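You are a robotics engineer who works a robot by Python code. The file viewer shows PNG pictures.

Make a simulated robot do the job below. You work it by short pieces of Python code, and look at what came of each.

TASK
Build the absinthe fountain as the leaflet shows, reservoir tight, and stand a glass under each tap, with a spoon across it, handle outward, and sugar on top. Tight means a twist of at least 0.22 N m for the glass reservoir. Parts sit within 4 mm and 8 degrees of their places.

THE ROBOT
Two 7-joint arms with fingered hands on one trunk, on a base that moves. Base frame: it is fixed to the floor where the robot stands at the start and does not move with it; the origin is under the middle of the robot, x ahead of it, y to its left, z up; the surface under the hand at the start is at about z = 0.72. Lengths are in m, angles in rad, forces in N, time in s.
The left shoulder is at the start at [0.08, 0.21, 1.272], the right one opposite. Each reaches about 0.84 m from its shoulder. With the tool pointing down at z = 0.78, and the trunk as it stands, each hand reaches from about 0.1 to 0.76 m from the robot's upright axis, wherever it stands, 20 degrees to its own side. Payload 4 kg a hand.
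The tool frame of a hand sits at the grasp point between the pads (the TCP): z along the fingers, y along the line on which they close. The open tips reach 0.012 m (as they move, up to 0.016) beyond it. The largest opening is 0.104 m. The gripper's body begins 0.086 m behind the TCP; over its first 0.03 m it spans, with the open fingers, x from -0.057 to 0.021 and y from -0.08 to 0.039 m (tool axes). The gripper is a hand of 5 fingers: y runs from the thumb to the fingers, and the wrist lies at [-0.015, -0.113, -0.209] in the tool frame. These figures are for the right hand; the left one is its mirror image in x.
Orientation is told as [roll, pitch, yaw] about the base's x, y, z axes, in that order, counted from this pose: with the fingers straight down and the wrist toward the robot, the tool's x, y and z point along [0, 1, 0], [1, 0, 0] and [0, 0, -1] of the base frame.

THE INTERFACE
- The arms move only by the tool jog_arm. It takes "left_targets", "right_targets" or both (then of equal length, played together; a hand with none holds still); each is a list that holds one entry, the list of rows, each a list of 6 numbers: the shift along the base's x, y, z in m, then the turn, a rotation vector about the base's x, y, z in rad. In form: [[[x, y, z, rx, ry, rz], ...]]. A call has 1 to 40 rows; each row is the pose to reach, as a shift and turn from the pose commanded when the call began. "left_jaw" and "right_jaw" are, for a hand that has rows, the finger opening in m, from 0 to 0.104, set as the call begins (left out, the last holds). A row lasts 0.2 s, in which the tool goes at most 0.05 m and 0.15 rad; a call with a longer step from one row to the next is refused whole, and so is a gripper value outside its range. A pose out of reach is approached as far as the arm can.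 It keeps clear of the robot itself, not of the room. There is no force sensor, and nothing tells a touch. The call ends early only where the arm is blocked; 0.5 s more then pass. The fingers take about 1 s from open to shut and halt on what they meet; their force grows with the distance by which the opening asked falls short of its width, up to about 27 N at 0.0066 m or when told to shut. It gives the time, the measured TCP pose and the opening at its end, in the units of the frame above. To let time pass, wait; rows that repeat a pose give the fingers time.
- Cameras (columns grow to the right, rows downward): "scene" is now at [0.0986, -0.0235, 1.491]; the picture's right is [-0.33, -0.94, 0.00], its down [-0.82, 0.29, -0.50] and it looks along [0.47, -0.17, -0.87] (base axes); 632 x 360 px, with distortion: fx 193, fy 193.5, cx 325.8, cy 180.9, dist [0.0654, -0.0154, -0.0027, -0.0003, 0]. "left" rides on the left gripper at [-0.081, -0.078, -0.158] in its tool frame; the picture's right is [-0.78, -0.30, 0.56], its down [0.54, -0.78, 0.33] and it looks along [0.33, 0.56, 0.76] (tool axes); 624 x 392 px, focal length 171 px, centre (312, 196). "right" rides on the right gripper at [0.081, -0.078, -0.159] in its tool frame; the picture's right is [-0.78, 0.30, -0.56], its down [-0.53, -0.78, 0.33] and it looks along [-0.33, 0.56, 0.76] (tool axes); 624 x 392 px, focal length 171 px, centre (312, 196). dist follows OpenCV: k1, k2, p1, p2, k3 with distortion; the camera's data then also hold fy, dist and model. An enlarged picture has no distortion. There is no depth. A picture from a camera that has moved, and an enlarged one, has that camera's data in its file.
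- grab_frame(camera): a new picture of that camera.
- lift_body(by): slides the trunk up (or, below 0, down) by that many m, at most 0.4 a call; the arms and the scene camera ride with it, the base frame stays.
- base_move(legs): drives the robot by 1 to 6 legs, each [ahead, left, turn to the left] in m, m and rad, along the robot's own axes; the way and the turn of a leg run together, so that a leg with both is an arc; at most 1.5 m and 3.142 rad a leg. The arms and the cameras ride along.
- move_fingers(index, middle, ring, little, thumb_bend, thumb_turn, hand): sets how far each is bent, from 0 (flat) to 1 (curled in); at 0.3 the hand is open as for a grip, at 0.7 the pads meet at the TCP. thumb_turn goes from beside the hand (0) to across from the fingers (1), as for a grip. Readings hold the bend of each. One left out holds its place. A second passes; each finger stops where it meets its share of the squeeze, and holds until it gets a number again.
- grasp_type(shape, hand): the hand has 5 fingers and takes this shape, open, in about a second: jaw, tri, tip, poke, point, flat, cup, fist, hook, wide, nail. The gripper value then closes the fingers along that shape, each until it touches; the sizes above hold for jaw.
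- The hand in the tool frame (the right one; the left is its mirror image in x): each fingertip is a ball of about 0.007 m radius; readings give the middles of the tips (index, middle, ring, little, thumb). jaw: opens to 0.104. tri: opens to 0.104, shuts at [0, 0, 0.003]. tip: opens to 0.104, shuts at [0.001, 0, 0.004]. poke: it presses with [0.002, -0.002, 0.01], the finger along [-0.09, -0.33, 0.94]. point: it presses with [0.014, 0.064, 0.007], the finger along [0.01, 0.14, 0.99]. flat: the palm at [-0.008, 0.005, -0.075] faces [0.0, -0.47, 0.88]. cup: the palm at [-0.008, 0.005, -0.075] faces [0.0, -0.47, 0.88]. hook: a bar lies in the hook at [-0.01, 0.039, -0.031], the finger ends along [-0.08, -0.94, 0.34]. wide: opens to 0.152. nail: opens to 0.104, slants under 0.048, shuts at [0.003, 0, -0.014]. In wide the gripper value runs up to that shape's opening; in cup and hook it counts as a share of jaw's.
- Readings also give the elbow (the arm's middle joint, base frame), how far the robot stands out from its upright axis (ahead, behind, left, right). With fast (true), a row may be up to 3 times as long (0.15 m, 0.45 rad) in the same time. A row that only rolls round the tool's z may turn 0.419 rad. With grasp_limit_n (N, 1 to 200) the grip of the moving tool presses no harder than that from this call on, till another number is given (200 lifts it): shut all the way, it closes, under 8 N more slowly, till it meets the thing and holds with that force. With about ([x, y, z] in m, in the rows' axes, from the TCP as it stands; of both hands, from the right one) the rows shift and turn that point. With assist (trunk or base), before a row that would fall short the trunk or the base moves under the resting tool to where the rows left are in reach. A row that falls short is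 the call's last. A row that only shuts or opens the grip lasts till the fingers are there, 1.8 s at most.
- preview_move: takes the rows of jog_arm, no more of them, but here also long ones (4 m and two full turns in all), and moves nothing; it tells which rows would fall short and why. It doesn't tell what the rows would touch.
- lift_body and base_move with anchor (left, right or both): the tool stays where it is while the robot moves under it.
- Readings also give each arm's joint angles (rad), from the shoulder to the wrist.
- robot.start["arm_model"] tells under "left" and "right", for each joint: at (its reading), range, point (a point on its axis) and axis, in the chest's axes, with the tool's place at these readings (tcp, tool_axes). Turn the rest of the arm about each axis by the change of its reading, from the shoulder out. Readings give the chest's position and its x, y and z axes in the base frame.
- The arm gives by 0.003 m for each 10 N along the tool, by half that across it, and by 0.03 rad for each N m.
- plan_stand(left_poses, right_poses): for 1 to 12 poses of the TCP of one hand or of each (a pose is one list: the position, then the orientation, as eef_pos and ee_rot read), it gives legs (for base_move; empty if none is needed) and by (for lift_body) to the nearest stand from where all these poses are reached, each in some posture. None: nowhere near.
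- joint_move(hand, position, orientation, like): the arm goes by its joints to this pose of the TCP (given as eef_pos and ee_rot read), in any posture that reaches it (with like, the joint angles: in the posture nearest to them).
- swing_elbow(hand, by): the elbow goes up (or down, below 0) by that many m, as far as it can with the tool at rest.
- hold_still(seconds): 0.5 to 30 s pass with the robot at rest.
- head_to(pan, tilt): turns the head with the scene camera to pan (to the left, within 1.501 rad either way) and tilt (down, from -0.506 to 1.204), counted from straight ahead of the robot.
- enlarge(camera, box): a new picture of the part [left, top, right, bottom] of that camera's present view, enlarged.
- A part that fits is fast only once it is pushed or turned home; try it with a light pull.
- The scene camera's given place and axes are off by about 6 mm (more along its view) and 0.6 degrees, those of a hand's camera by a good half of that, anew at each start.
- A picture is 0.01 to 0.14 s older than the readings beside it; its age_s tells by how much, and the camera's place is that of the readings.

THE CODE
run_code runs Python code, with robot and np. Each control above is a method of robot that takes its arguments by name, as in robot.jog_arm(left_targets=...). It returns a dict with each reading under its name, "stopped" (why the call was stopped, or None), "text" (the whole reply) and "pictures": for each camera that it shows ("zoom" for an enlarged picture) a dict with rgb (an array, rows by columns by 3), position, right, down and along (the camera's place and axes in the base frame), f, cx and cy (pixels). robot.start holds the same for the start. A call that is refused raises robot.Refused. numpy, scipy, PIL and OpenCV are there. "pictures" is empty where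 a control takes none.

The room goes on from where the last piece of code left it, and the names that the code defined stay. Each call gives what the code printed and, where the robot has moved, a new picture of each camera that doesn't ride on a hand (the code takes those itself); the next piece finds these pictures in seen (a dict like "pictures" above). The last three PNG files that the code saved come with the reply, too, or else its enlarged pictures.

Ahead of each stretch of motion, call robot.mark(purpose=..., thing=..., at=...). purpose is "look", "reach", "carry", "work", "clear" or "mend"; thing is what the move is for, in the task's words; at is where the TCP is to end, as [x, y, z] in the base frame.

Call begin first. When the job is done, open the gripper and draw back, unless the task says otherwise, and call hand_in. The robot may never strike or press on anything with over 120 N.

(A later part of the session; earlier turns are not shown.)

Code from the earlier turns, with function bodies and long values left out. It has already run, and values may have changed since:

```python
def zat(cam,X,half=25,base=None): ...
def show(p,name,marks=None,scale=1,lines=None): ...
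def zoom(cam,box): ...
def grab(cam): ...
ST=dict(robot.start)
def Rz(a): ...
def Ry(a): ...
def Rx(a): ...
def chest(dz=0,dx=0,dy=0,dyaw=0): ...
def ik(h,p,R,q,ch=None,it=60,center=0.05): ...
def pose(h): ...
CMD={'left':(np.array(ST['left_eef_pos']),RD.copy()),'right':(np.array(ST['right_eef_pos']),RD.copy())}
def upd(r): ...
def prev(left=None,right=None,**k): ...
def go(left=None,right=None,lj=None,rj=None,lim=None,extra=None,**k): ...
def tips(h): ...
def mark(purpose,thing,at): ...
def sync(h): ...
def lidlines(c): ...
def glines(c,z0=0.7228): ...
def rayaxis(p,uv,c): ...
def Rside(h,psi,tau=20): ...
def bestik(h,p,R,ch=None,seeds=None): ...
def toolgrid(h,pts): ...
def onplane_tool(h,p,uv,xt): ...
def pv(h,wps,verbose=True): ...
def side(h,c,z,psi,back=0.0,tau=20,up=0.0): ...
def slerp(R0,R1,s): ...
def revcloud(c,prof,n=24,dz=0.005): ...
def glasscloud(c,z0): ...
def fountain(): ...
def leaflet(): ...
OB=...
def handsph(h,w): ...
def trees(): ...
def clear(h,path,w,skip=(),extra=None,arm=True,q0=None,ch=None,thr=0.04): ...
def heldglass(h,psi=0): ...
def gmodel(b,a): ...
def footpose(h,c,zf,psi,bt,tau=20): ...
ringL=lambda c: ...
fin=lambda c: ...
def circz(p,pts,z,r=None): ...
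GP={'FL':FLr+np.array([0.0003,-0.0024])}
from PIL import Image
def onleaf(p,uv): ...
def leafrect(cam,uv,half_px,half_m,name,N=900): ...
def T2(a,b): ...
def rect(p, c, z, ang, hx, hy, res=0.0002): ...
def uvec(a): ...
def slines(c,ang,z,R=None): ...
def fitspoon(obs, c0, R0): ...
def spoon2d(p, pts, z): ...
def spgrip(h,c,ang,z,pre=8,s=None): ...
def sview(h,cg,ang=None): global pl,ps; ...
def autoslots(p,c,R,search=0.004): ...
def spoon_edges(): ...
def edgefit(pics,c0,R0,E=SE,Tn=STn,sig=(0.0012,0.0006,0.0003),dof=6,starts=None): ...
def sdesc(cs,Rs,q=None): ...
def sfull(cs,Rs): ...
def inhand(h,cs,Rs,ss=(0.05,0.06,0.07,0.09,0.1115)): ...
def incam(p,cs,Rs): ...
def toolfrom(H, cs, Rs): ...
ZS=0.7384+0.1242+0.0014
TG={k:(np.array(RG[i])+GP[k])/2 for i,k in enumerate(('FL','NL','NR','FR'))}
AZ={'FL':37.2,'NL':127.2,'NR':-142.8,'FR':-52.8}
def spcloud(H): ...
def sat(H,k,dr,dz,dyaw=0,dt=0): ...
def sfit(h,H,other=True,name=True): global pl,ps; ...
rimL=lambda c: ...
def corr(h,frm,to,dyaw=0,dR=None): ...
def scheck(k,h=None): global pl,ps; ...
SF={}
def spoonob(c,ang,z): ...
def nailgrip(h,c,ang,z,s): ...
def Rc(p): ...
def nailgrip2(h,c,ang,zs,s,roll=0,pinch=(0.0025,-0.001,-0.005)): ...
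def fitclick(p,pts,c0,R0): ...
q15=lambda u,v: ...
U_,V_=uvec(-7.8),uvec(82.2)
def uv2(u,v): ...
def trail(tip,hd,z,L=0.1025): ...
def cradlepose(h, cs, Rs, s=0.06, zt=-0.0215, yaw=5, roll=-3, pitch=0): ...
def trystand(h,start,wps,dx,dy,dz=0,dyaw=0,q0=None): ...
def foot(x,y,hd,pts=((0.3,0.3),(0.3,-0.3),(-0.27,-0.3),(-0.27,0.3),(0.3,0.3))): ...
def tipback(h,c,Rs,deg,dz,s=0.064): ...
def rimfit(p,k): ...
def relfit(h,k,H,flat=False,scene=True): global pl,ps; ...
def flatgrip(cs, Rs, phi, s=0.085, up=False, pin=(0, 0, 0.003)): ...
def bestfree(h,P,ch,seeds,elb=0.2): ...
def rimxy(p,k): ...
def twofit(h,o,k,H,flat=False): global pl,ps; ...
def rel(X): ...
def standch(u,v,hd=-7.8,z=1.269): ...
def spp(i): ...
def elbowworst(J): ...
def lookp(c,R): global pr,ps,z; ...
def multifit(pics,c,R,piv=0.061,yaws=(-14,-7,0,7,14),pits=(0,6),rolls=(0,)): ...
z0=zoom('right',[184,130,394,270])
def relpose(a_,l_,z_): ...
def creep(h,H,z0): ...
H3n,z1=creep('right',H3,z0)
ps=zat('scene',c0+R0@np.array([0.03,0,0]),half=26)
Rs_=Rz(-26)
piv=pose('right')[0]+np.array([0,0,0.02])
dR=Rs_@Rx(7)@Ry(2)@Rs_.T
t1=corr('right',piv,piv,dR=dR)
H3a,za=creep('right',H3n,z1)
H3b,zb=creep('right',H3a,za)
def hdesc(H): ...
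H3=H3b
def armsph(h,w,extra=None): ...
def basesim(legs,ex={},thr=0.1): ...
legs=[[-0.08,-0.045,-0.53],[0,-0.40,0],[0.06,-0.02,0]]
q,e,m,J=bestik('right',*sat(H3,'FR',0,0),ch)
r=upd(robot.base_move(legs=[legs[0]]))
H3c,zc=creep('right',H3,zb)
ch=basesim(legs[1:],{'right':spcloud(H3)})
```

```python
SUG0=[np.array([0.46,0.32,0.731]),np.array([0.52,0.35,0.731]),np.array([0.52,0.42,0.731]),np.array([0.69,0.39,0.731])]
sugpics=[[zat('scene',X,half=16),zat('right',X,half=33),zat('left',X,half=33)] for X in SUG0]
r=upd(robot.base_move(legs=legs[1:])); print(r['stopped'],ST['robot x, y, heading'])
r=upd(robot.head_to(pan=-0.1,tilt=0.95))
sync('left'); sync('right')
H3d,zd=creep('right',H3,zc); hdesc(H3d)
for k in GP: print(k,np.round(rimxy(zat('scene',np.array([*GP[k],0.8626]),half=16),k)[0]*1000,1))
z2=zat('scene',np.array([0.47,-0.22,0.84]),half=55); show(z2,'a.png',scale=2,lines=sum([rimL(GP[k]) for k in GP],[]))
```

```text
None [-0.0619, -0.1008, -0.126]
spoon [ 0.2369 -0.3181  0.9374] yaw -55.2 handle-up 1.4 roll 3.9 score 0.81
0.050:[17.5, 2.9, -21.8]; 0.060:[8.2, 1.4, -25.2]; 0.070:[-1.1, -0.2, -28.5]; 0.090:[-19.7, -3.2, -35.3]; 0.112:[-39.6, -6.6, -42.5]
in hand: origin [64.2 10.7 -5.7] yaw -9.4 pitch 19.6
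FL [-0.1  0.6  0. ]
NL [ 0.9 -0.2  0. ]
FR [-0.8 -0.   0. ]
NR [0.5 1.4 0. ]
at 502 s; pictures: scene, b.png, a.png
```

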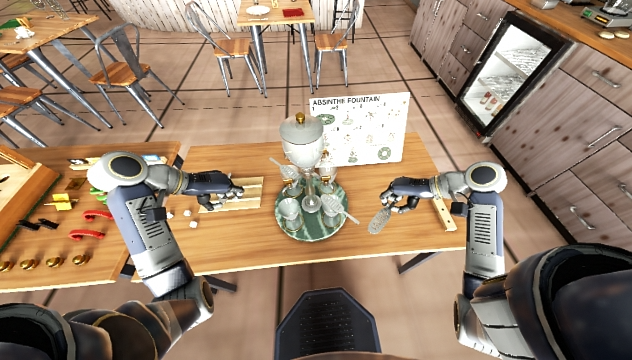

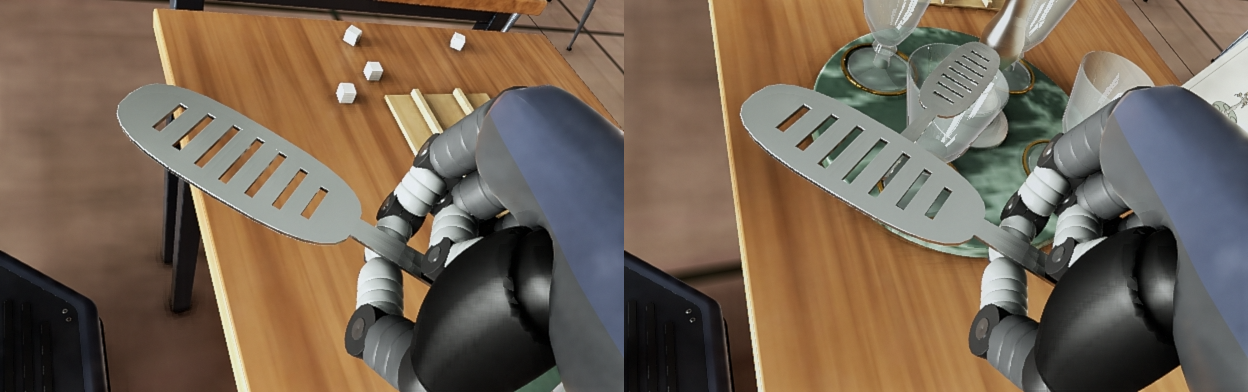

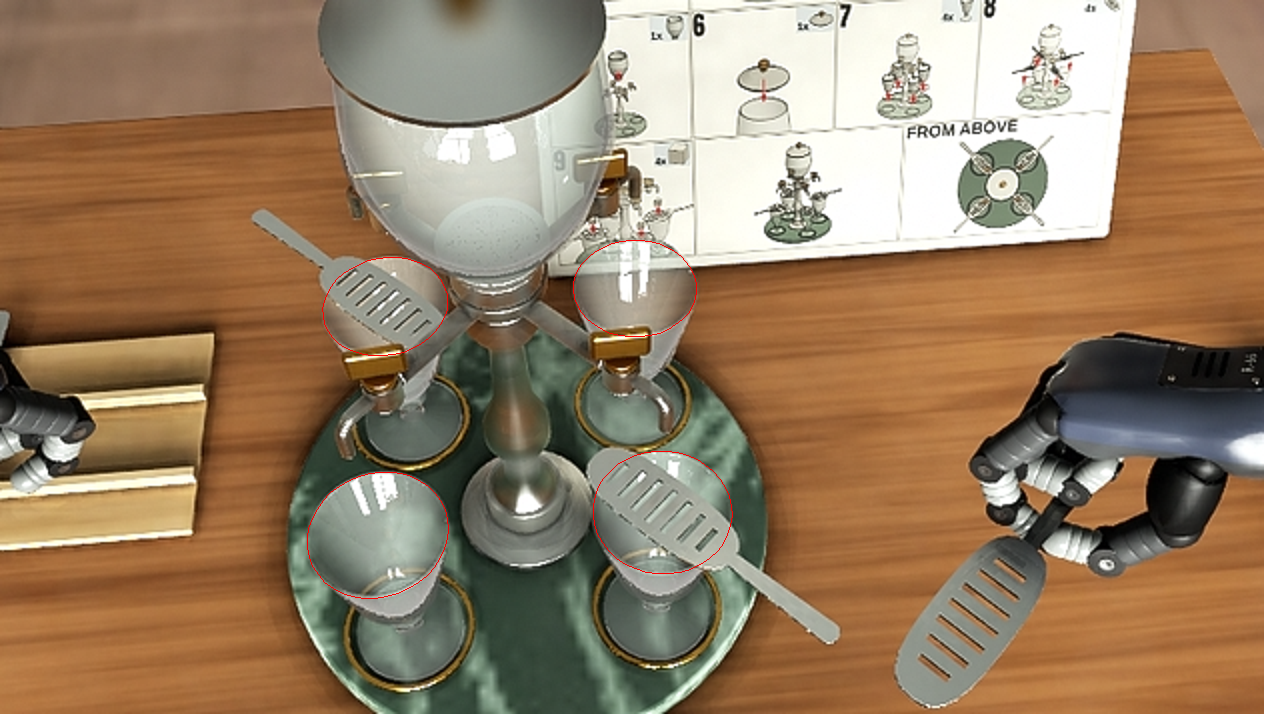

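```python
H3=H3d
def sat2(H,k,dr,dz,dyaw=0,dt=0,roll=0,pit=0):
    a=AZ[k]
    return toolfrom(H,[*(TG[k]+dr*uvec(a)+dt*uvec(a+90)),ZS+dz],Rz(a+dyaw)@Ry(-pit)@Rx(roll))
wr=[toolfrom(H3,[0.36,-0.345,0.915],Rz(-54)@Rx(3)@Ry(-1)),sat2(H3,'FR',0.045,0.028,0,-0.05,3,1),sat2(H3,'FR',0.008,0.02,0,-0.008,3,1),sat2(H3,'FR',0,0.011,0,0,3,1)]
pl_=prev(right=wr,v=0.028,w=0.10); q_=clear('right',pl_['right'],0.002,extra=spcloud(H3),thr=0.09); print(np.round(q_,2))
up_=tipback('right',np.array([*TG['FR'],ZS]),Rz(AZ['FR']),0,0)
```

```text
14 rows: every row is in reach
right fingertips at the last pose, as now bent (base frame): [[0.543, -0.275, 0.865], [0.553, -0.301, 0.899], [0.564, -0.316, 0.901], [0.573, -0.326, 0.902], [0.538, -0.285, 0.864]]
right 14 rows: {'fountain': (40, 'held', 13), 'gA': (76, 'held', 13), 'gB': (9, 'tip', 13), 'gD': (62, 'held', 7), 'sFL': (73, 'held', 13), 'sNR': (62, 'held', 2)}
[ 0.33  0.97 -0.79  0.64  1.46 -1.19 -0.95]
at 502 s; pictures: scene
```

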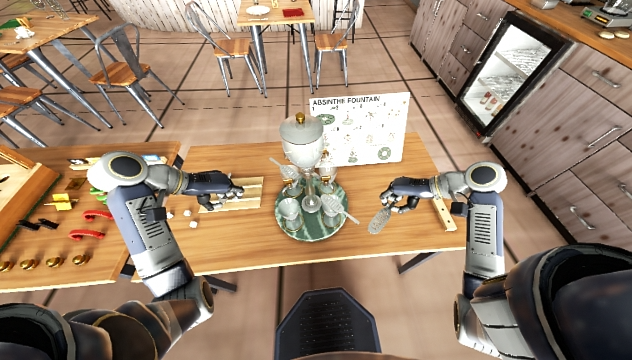

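```python
mark('carry','third spoon to the far-right glass',wr[-1][0])
r=go(right=wr,v=0.028,w=0.10)
print(ST['right_eef_pos'],np.round(CMD['right'][0],4),ST['right_elbow'],ST['right_joint angles'])
c_,Rc_=relfit('right','FR',H3)
```

```text
[0.5445, -0.2779, 0.8489] [ 0.5425 -0.2765  0.8489] [0.2005, -0.447, 1.0419] [0.356, 0.977, -0.848, 0.668, 1.494, -1.182, -0.941]
rim in hand cam off by [ 1.5  0.9 -1.5] q 0.59
hand spoon [ 0.503  -0.2334  0.8745] yaw -52.1 handle-up 1.1 roll 1.8 score 0.68
scene(3)spoon [ 0.5023 -0.2294  0.8745] yaw -52.6 handle-up 1.1 roll 1.8 score 0.77
both spoon [ 0.5044 -0.2305  0.8711] yaw -52.2 handle-up 0.5 roll 4.3 score 0.65
to target mm [ 0.  -0.2] z 7.1
0.050:[17.6, 1.5, -20.0]; 0.060:[8.3, 0.0, -23.4]; 0.070:[-1.0, -1.4, -26.7]; 0.090:[-19.6, -4.3, -33.4]; 0.112:[-39.7, -7.4, -40.5]
at 506 s; pictures: scene, a.png, b.png
```

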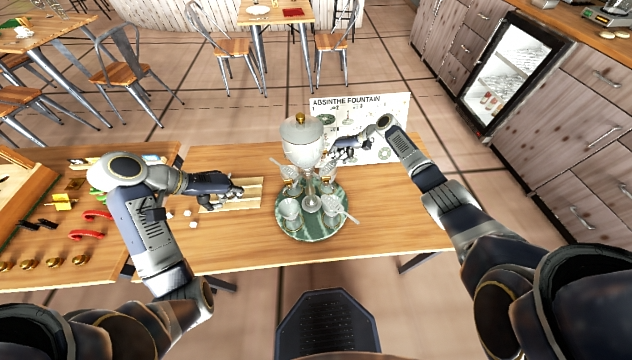

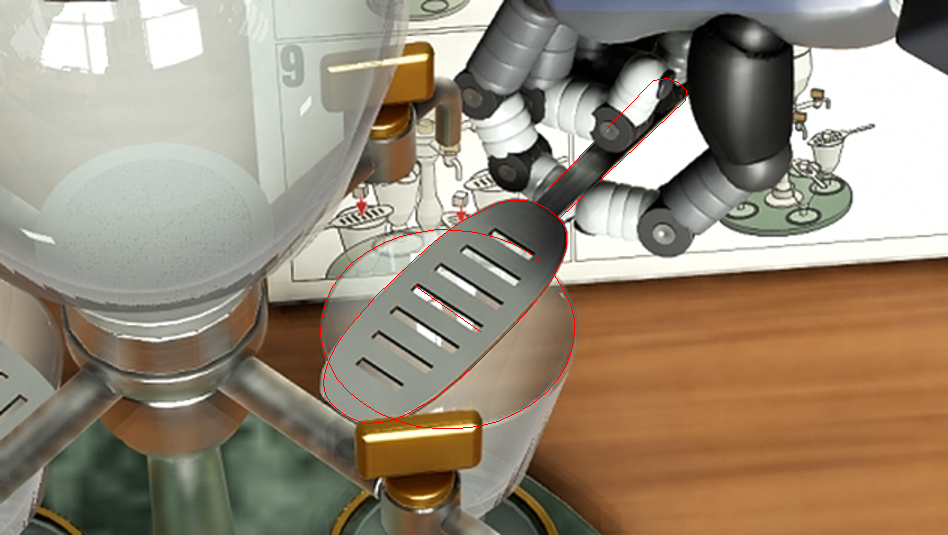

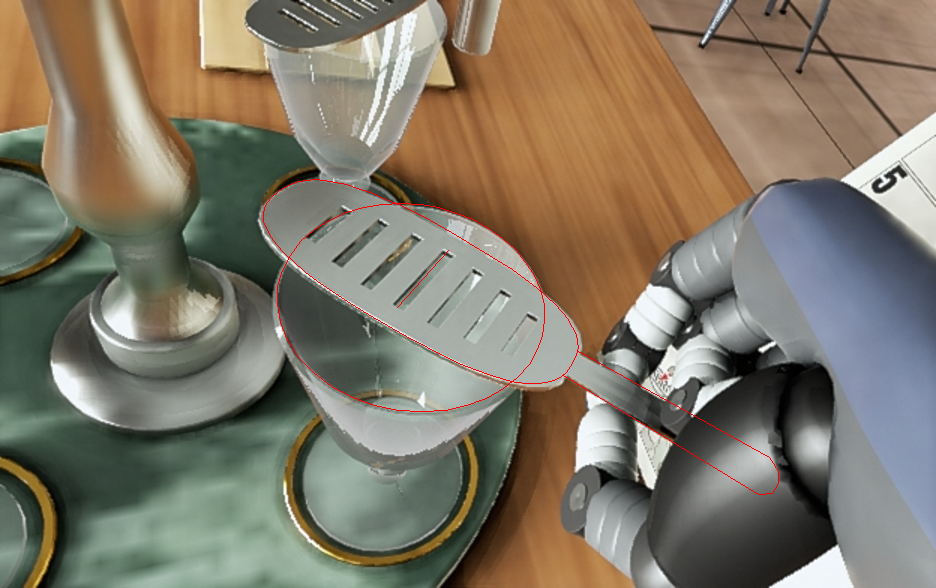

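```python
t1=corr('right',np.array([0.504,-0.2313,0.872]),[*TG['FR'],0.8665],dR=Rz(-0.5)@Rz(AZ['FR'])@Rx(-1.5)@Rz(-AZ['FR']))
mark('carry','third spoon onto the far-right glass',t1[0])
r=go(right=[t1],v=0.005,w=0.05)
c_,Rc_=relfit('right','FR',H3)
b,Rb,qb=edgefit([ps],np.array([*c_[:2],0.8655]),Rz(AZ['FR']),dof=3); sdesc(b,Rb,qb)
```

```text
rim in hand cam off by [ 2.9  0.3 -1.5] q 0.63
hand spoon [ 0.5017 -0.2315  0.8698] yaw -52.6 handle-up 1.2 roll 0.4 score 0.69
scene(3)spoon [ 0.501  -0.2273  0.8698] yaw -52.9 handle-up 1.2 roll 0.4 score 0.72
both spoon [ 0.5033 -0.2286  0.8661] yaw -52.5 handle-up 0.1 roll 2.7 score 0.61
to target mm [-1.1  1.7] z 2.1
0.050:[16.3, 2.6, -21.2]; 0.060:[7.0, 1.2, -24.6]; 0.070:[-2.3, -0.3, -28.0]; 0.090:[-20.8, -3.2, -34.8]; 0.112:[-40.8, -6.3, -42.2]
spoon [ 0.5044 -0.2283  0.8655] yaw -52.4 handle-up 0.0 roll 0.0 score 0.73
at 507 s; pictures: scene, a.png, b.png
```

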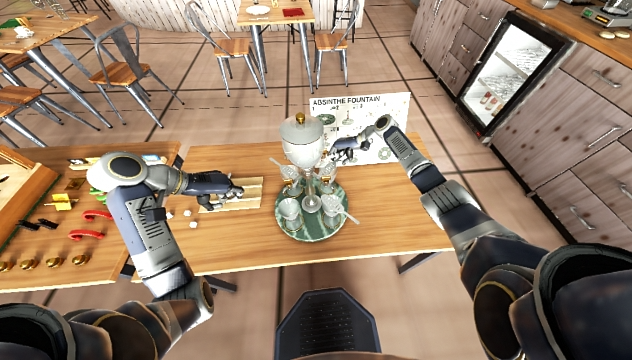

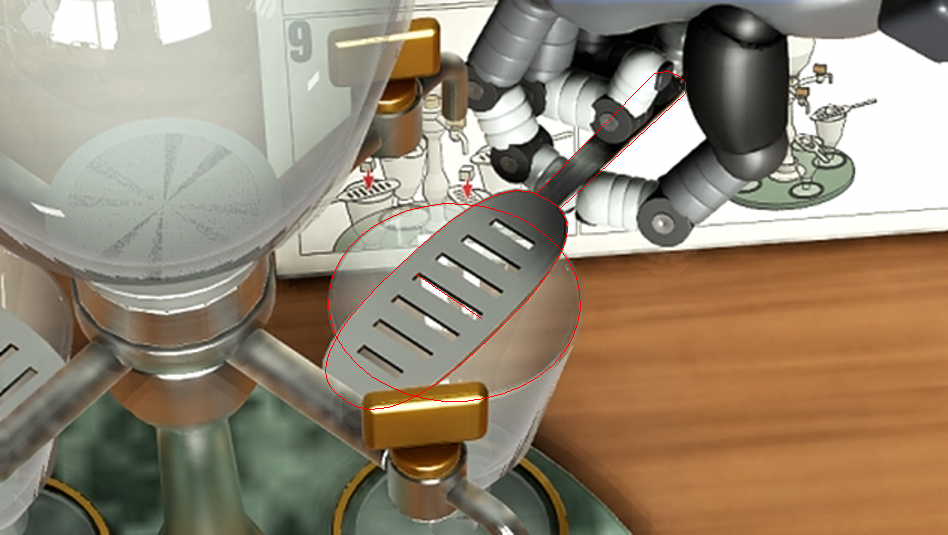

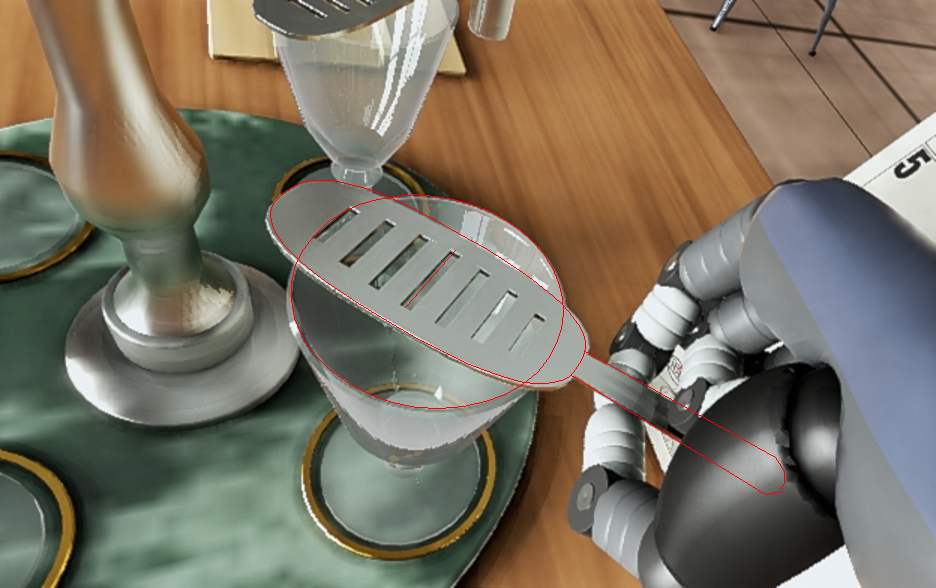

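```python
p1,R1=CMD['right']; sh_=np.array([0.0004,-0.0013,0])
cc=np.array([0.504,-0.2288,0.8668]); Rs_=Rz(AZ['FR'])
def tb(deg,dz): 
    p_,R_=tipback('right',cc,Rs_,deg,dz,s=0.065); return (p_+sh_,R_)
wps=[tb(0,-0.0003),tb(2,-0.0018),tb(8,-0.0028),tb(18,-0.0028)]
pl_=prev(right=wps,v=0.002,w=0.06); q_=clear('right',pl_['right'],0.04,thr=0.07)
r=go(right=wps,v=0.002,w=0.06)
c_,Rc_=relfit('right','FR',H3,flat=True)
b,Rb,qb=edgefit([ps],np.array([*c_[:2],0.8652]),Rz(AZ['FR']),dof=3); sdesc(b,Rb,qb)
z=zat('right',c_+Rc_@np.array([0.066,0,0]),half=33); show(z,'c.png',scale=1.5)
```

```text
8 rows: every row is in reach
right fingertips at the last pose, as now bent (base frame): [[0.545, -0.278, 0.855], [0.548, -0.294, 0.896], [0.558, -0.308, 0.903], [0.566, -0.317, 0.908], [0.539, -0.288, 0.855]]
right 8 rows: {'fountain': (46, 'palm', 7), 'gB': (13, 'tip', 0)}
rim in hand cam off by [-0.9 -1.   3. ] q 0.54
hand spoon [ 0.5052 -0.2295  0.8647] yaw -53.8 handle-up 1.1 roll 0.4 score 0.68
hand flat spoon [ 0.5056 -0.2294  0.864 ] yaw -53.0 handle-up 0.0 roll 0.0 score 0.66
scene(3)spoon [ 0.5057 -0.2305  0.864 ] yaw -53.5 handle-up 0.0 roll 0.0 score 0.73
to target mm [1.1 1. ] z 0.0
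0.050:[17.7, 2.6, -26.2]; 0.060:[7.9, 0.7, -26.5]; 0.070:[-1.9, -1.3, -26.8]; 0.090:[-21.5, -5.2, -27.4]; 0.112:[-42.5, -9.5, -28.0]
spoon [ 0.5047 -0.2303  0.8652] yaw -53.4 handle-up 0.0 roll 0.0 score 0.75
at 508 s; pictures: scene, a.png, b.png, c.png
```

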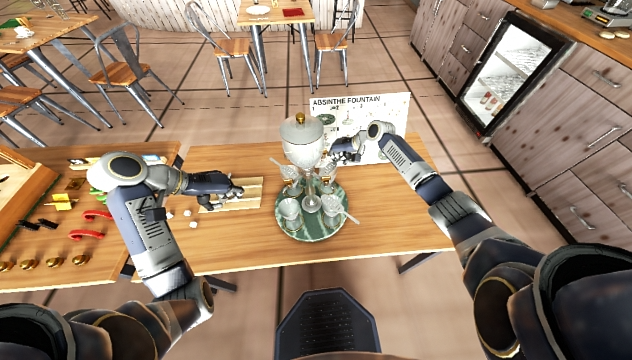

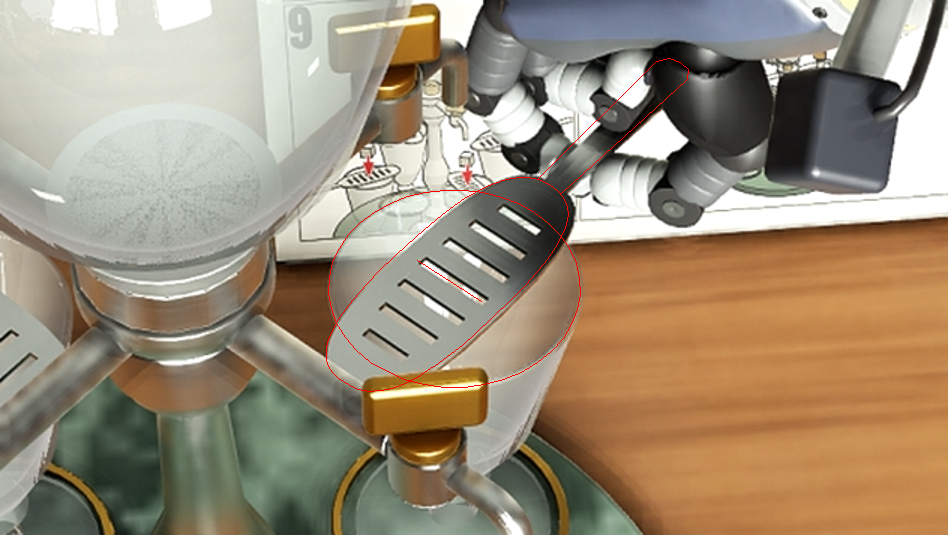

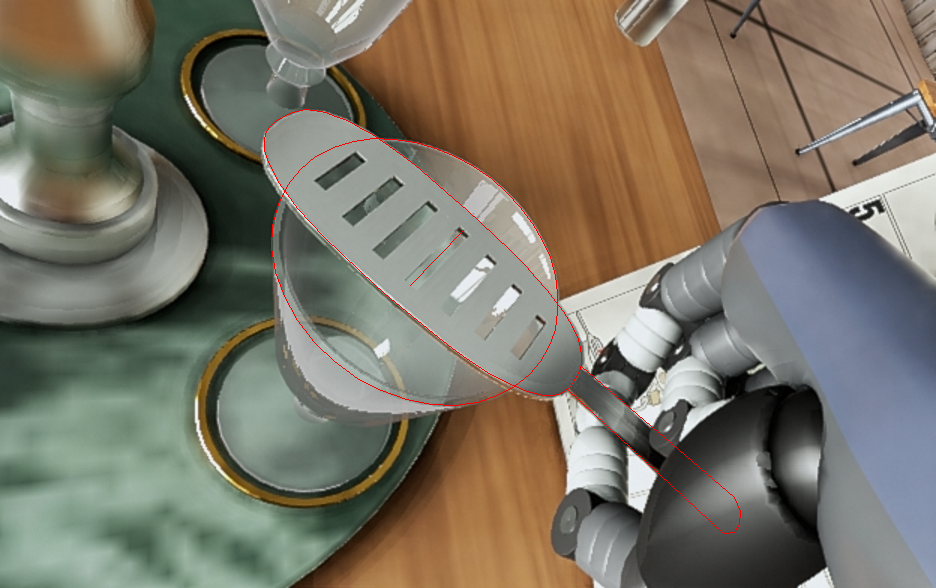

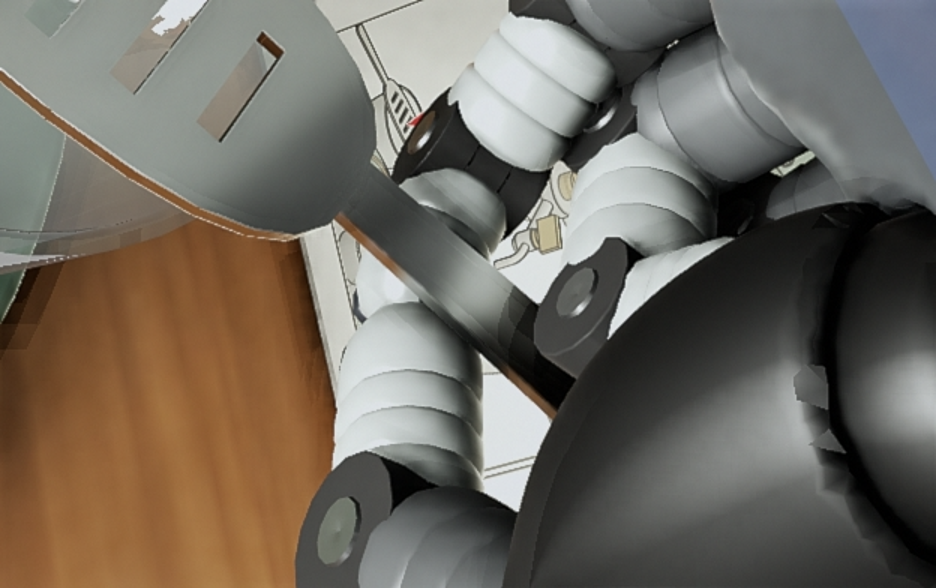

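```python
p1,R1=CMD['right']
mark('clear','spoon on the far-right glass',p1+np.array([0,0,0.05]))
r=upd(robot.move_fingers(index=0.55,thumb_bend=0.47,hand='right'))
print(ST['right_bend'],ST['right_fingertips'],ST['right_shape'])
c_,Rc_=relfit('right','FR',H3,flat=True)
```

```text
[0.74, 0.98, 1.0, 1.0, 0.5, 1.0] [[0.0056, 0.0092, -0.0086], [-0.0079, -0.0025, -0.0549], [-0.0251, -0.006, -0.0628], [-0.0367, -0.0066, -0.0678], [-0.0013, -0.0157, -0.0093]] fingers
rim in hand cam off by [-0.9 -1.1  3. ] q 0.53
hand spoon [ 0.5057 -0.2307  0.8637] yaw -54.2 handle-up -0.2 roll 1.2 score 0.67
hand flat spoon [ 0.5056 -0.2308  0.864 ] yaw -54.4 handle-up 0.0 roll 0.0 score 0.66
scene(3)spoon [ 0.5056 -0.2316  0.864 ] yaw -54.7 handle-up 0.0 roll 0.0 score 0.75
to target mm [ 1.2 -0.5] z 0.0
0.050:[16.6, 1.4, -24.0]; 0.060:[6.8, -0.6, -24.1]; 0.070:[-3.0, -2.6, -24.3]; 0.090:[-22.6, -6.7, -24.5]; 0.112:[-43.6, -11.0, -24.7]
at 510 s; pictures: scene, a.png, b.png
```

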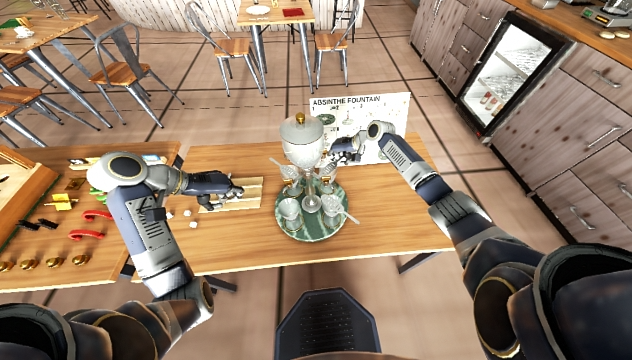

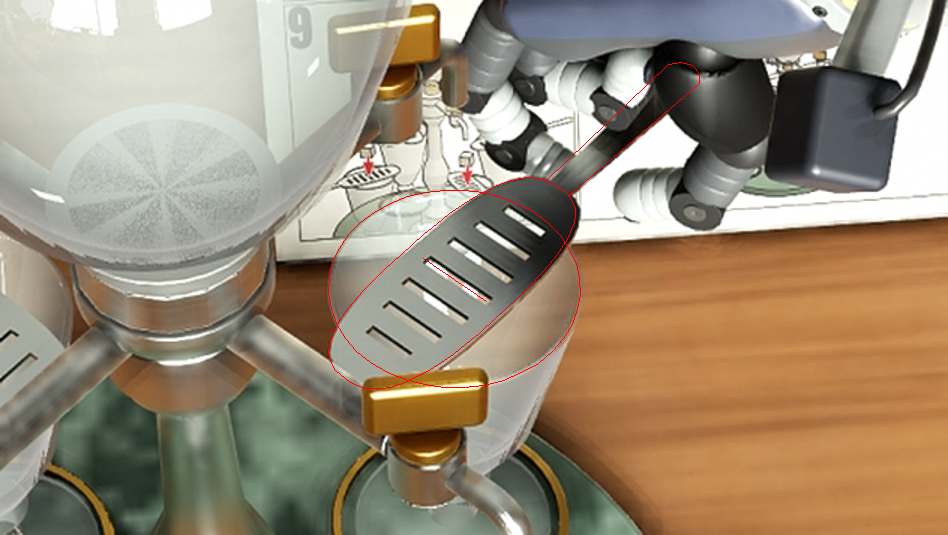

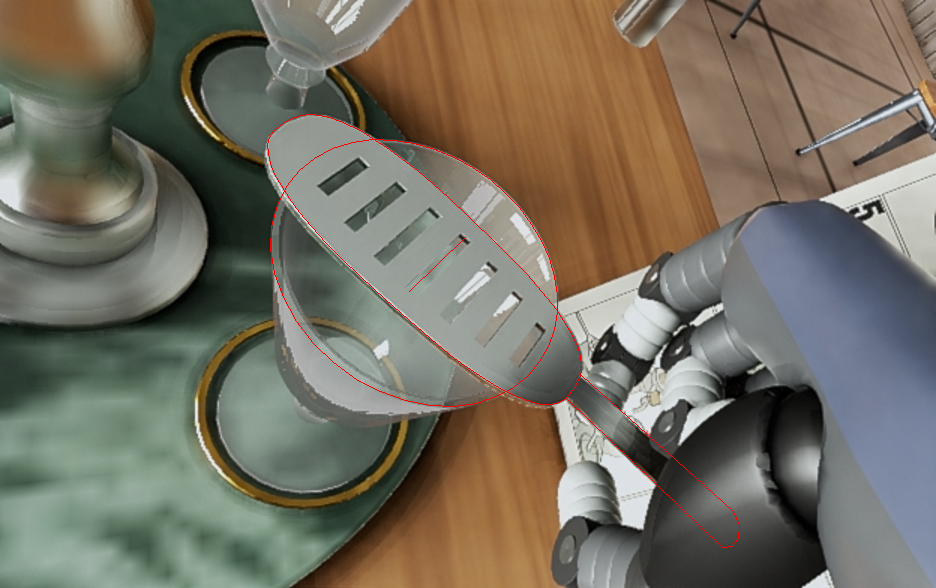

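```python
r=robot.grab_frame(camera='right'); print(r['text'][:50],[ (k,r[k]) for k in r if k.startswith('right_') and ('bend' in k or 'tips' in k)])
z=zat('right',c_+Rc_@np.array([0.066,0,0]),half=33); show(z,'c.png',scale=1.5,marks=list(tips('right')))
```

```text
taken []
at 510 s; pictures: c.png
```

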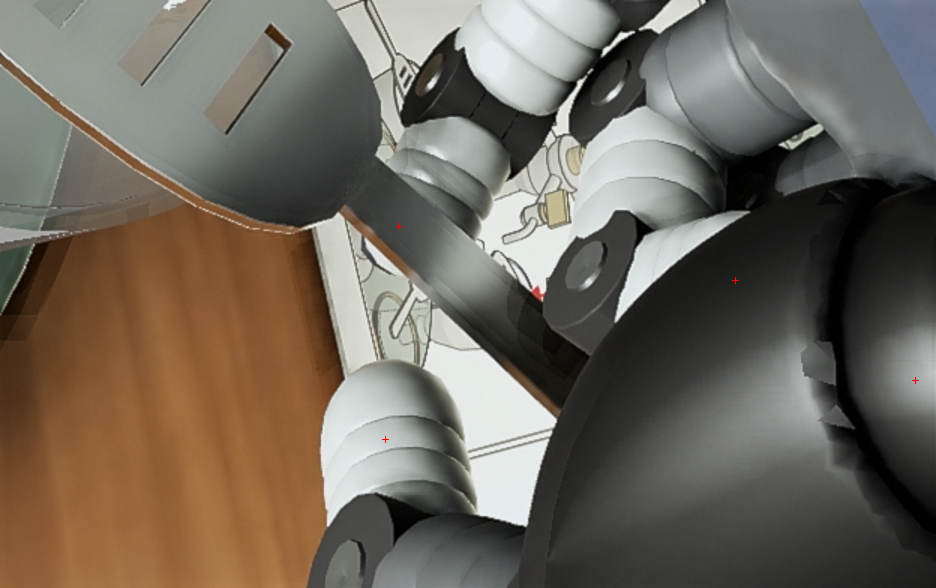

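```python
r=upd(robot.move_fingers(index=0.45,thumb_bend=0.40,hand='right'))
print(ST['right_bend'],ST['right_fingertips'],ST['right_shape'])
c_,Rc_=relfit('right','FR',H3,flat=True)
```

```text
[0.7, 0.98, 1.0, 1.0, 0.5, 1.0] [[0.0066, 0.0173, -0.0067], [-0.0079, -0.0025, -0.0549], [-0.0251, -0.006, -0.0628], [-0.0367, -0.0066, -0.0678], [-0.0058, -0.0306, -0.0026]] fingers
rim in hand cam off by [1.1 0.2 1.5] q 0.55
hand spoon [ 0.5039 -0.232   0.8651] yaw -53.5 handle-up -1.0 roll 1.3 score 0.68
hand flat spoon [ 0.5044 -0.2312  0.864 ] yaw -54.7 handle-up 0.0 roll 0.0 score 0.59
scene(3)spoon [ 0.5056 -0.2316  0.864 ] yaw -54.7 handle-up 0.0 roll 0.0 score 0.74
to target mm [-0.1 -0.9] z 0.0
0.050:[16.4, 2.1, -23.1]; 0.060:[6.5, 0.2, -23.0]; 0.070:[-3.3, -1.7, -23.0]; 0.090:[-22.9, -5.6, -22.9]; 0.112:[-44.0, -9.6, -22.7]
at 511 s; pictures: scene, a.png, b.png
```

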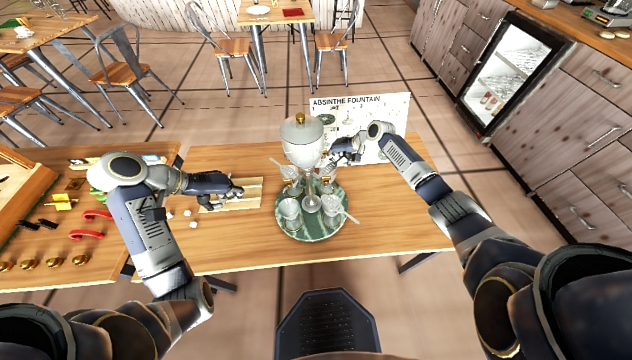

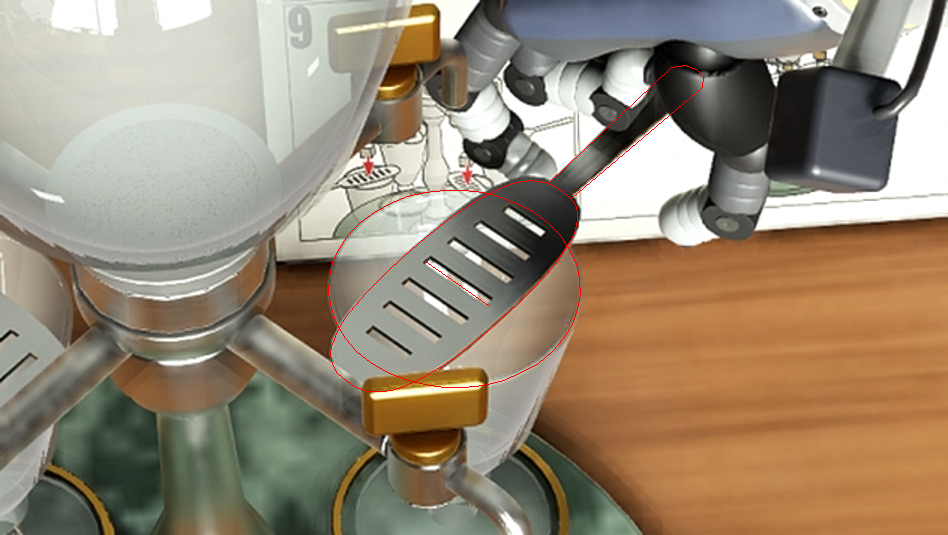

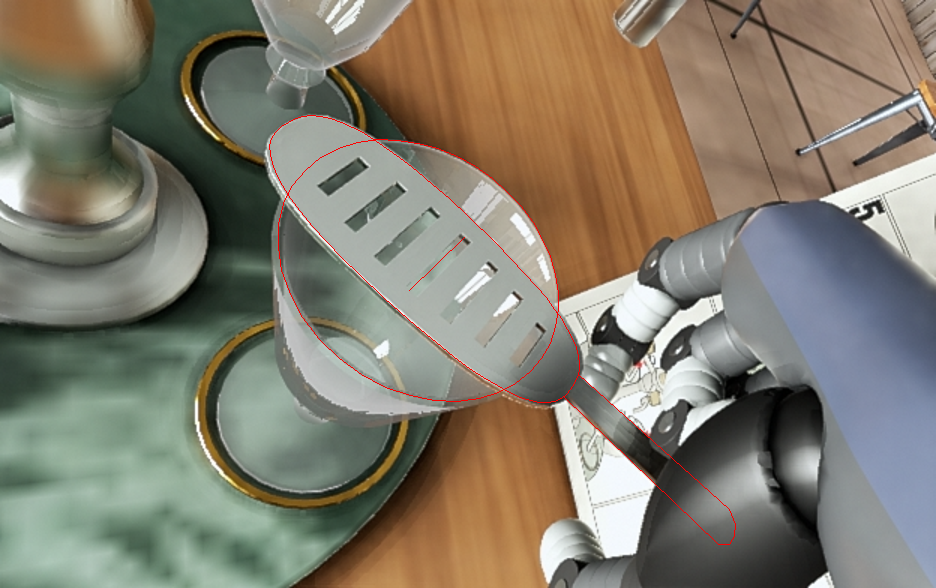

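```python
p1,R1=CMD['right']; o_=R1@np.array([-0.003,0.005,0])
wr=[(p1+o_+[0,0,0.004],R1,0.005),(p1+o_+[0,0,0.032],R1,0.012),(p1+o_+np.array([*(0.03*uvec(-90)),0.06]),R1)]
pl_=prev(right=wr,v=0.025,smooth=1.0)
r=go(right=wr,v=0.025,smooth=1.0)
a_,Ra_=scheck('FR','right'); SF['FR']=(a_,Ra_); OB['sFR']=spoonob(a_,-54.5,0.865)
```

```text
7 rows: every row is in reach
right fingertips at the last pose, as now bent (base frame): [[0.559, -0.296, 0.908], [0.554, -0.322, 0.956], [0.564, -0.337, 0.964], [0.572, -0.346, 0.969], [0.536, -0.338, 0.901]]
spoon [ 0.5057 -0.2318  0.864 ] yaw -54.8 handle-up 0.0 roll 0.0 score 0.75
to glass [ 1.1 -1.3] to ring [ 1.4 -1.8]
spoon [ 0.505  -0.2307  0.864 ] yaw -54.4 handle-up 0.0 roll 0.0 score 0.69
at 513 s; pictures: scene, a.png, b.png
```

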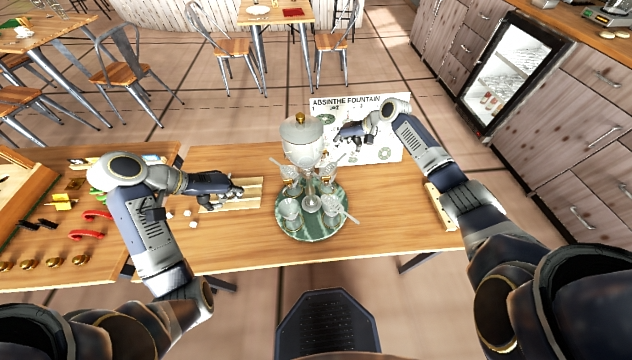

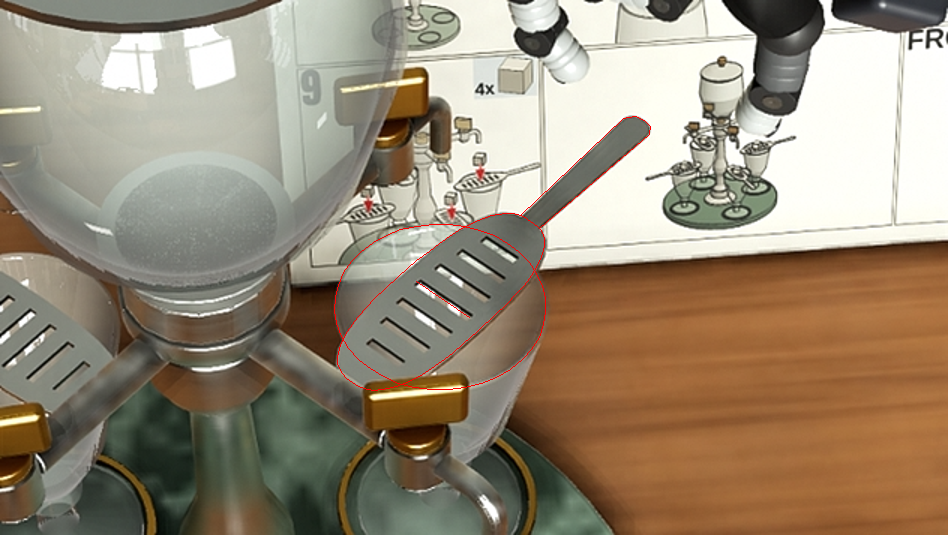

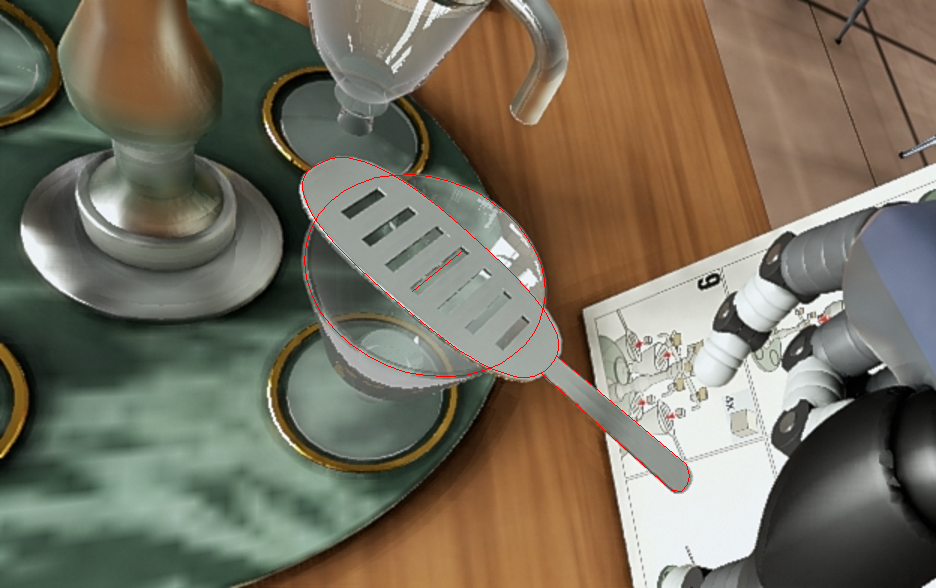

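```python
pr=grab('right'); show(pr,'a.png',scale=2)
z=zoom('scene',[362,135,418,167]); show(z,'b.png',scale=2)
z=zoom('scene',[310,138,366,170]); show(z,'c.png',scale=2)
```

```text
at 513 s; pictures: a.png, b.png, c.png
```

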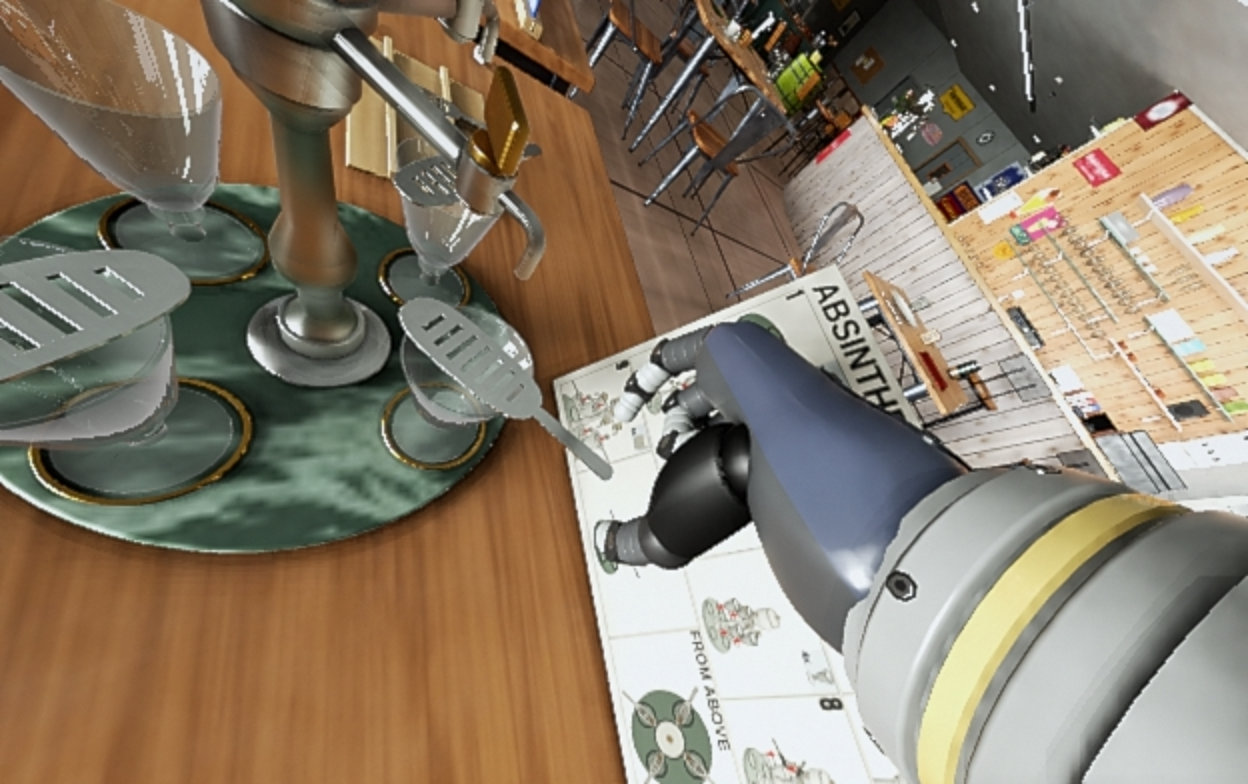

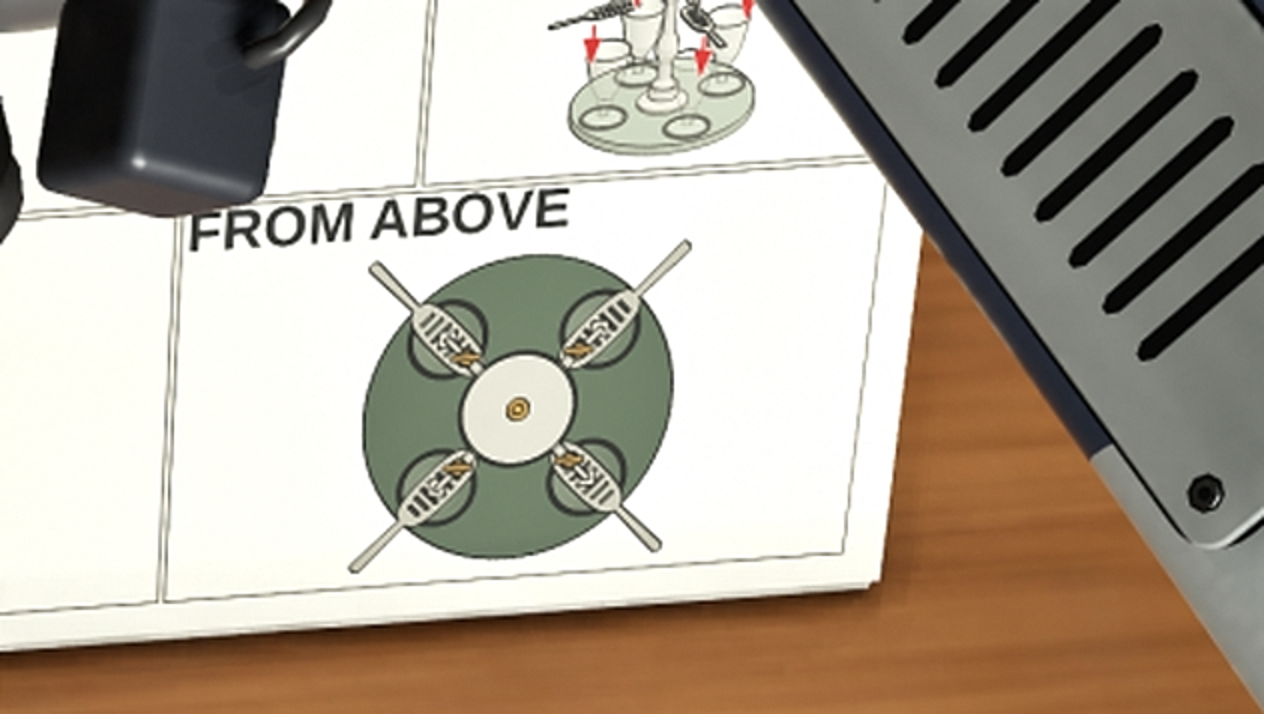

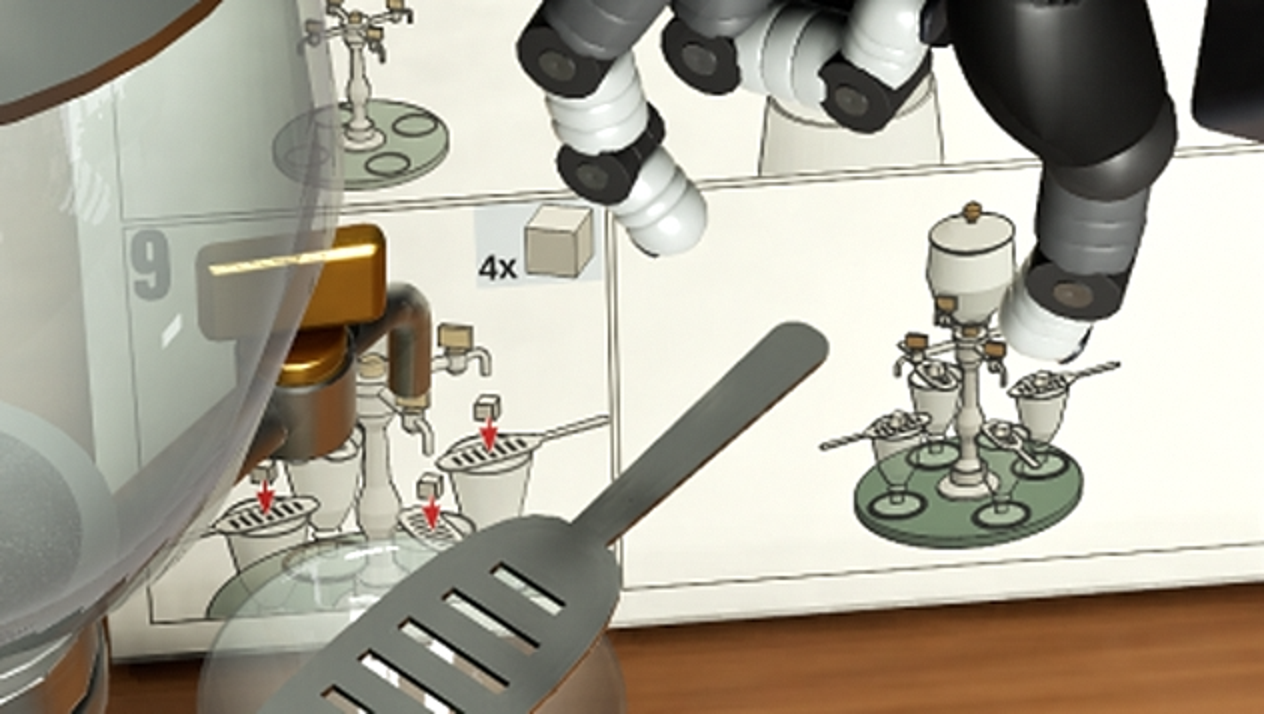

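```python
z=zoom('right',[283,334,387,392]); im=show(z,None,scale=2).rotate(90,expand=True); im.save('a.png'); print(z['rgb'].shape)
```

```text
(392, 624, 3)
at 513 s; pictures: a.png
```

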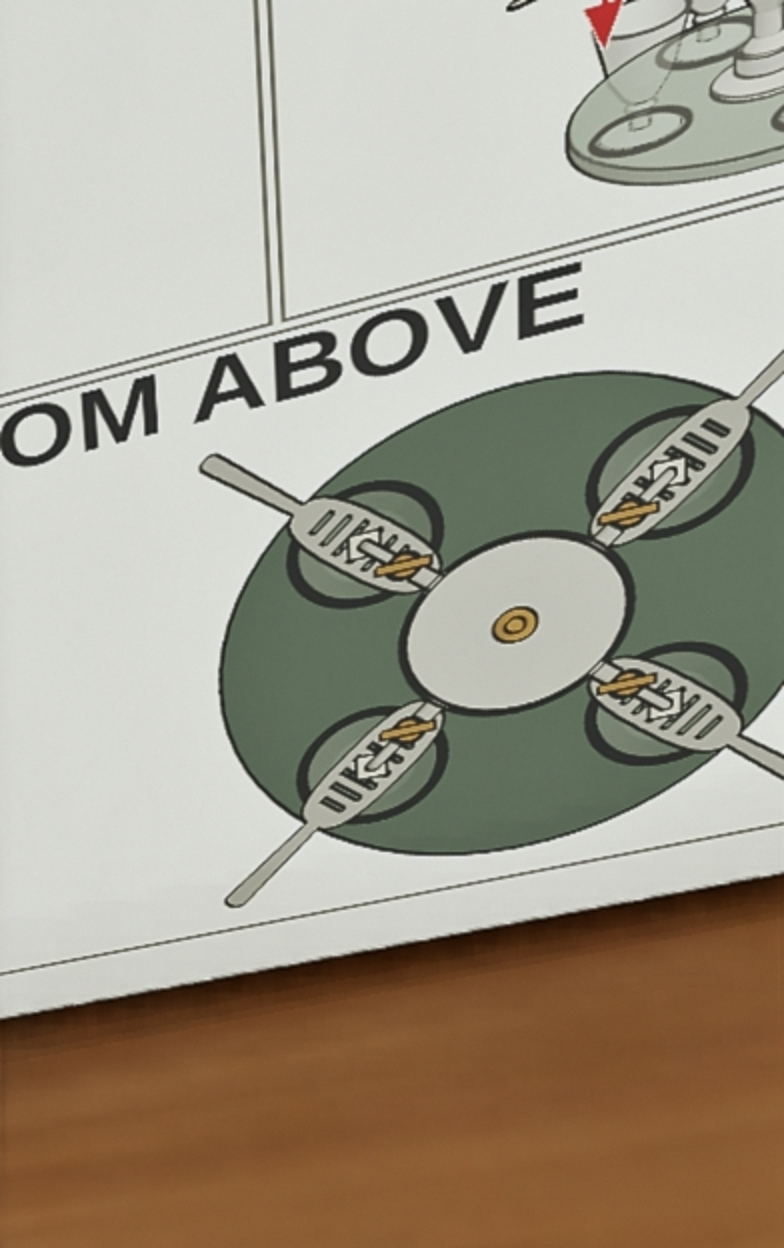

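```python
import cv2
A=np.asarray(im)
src=np.float32([[365,544],[670,472],[666,704],[373,764]])
S_=260; dst=np.float32([[500-S_,500-S_],[500+S_,500-S_],[500+S_,500+S_],[500-S_,500+S_]])
Hm=cv2.getPerspectiveTransform(src,dst)
W=cv2.warpPerspective(A,Hm,(1000,1000),flags=cv2.INTER_CUBIC); Image.fromarray(W).save('a.png')
```

```text
at 513 s; pictures: a.png
```

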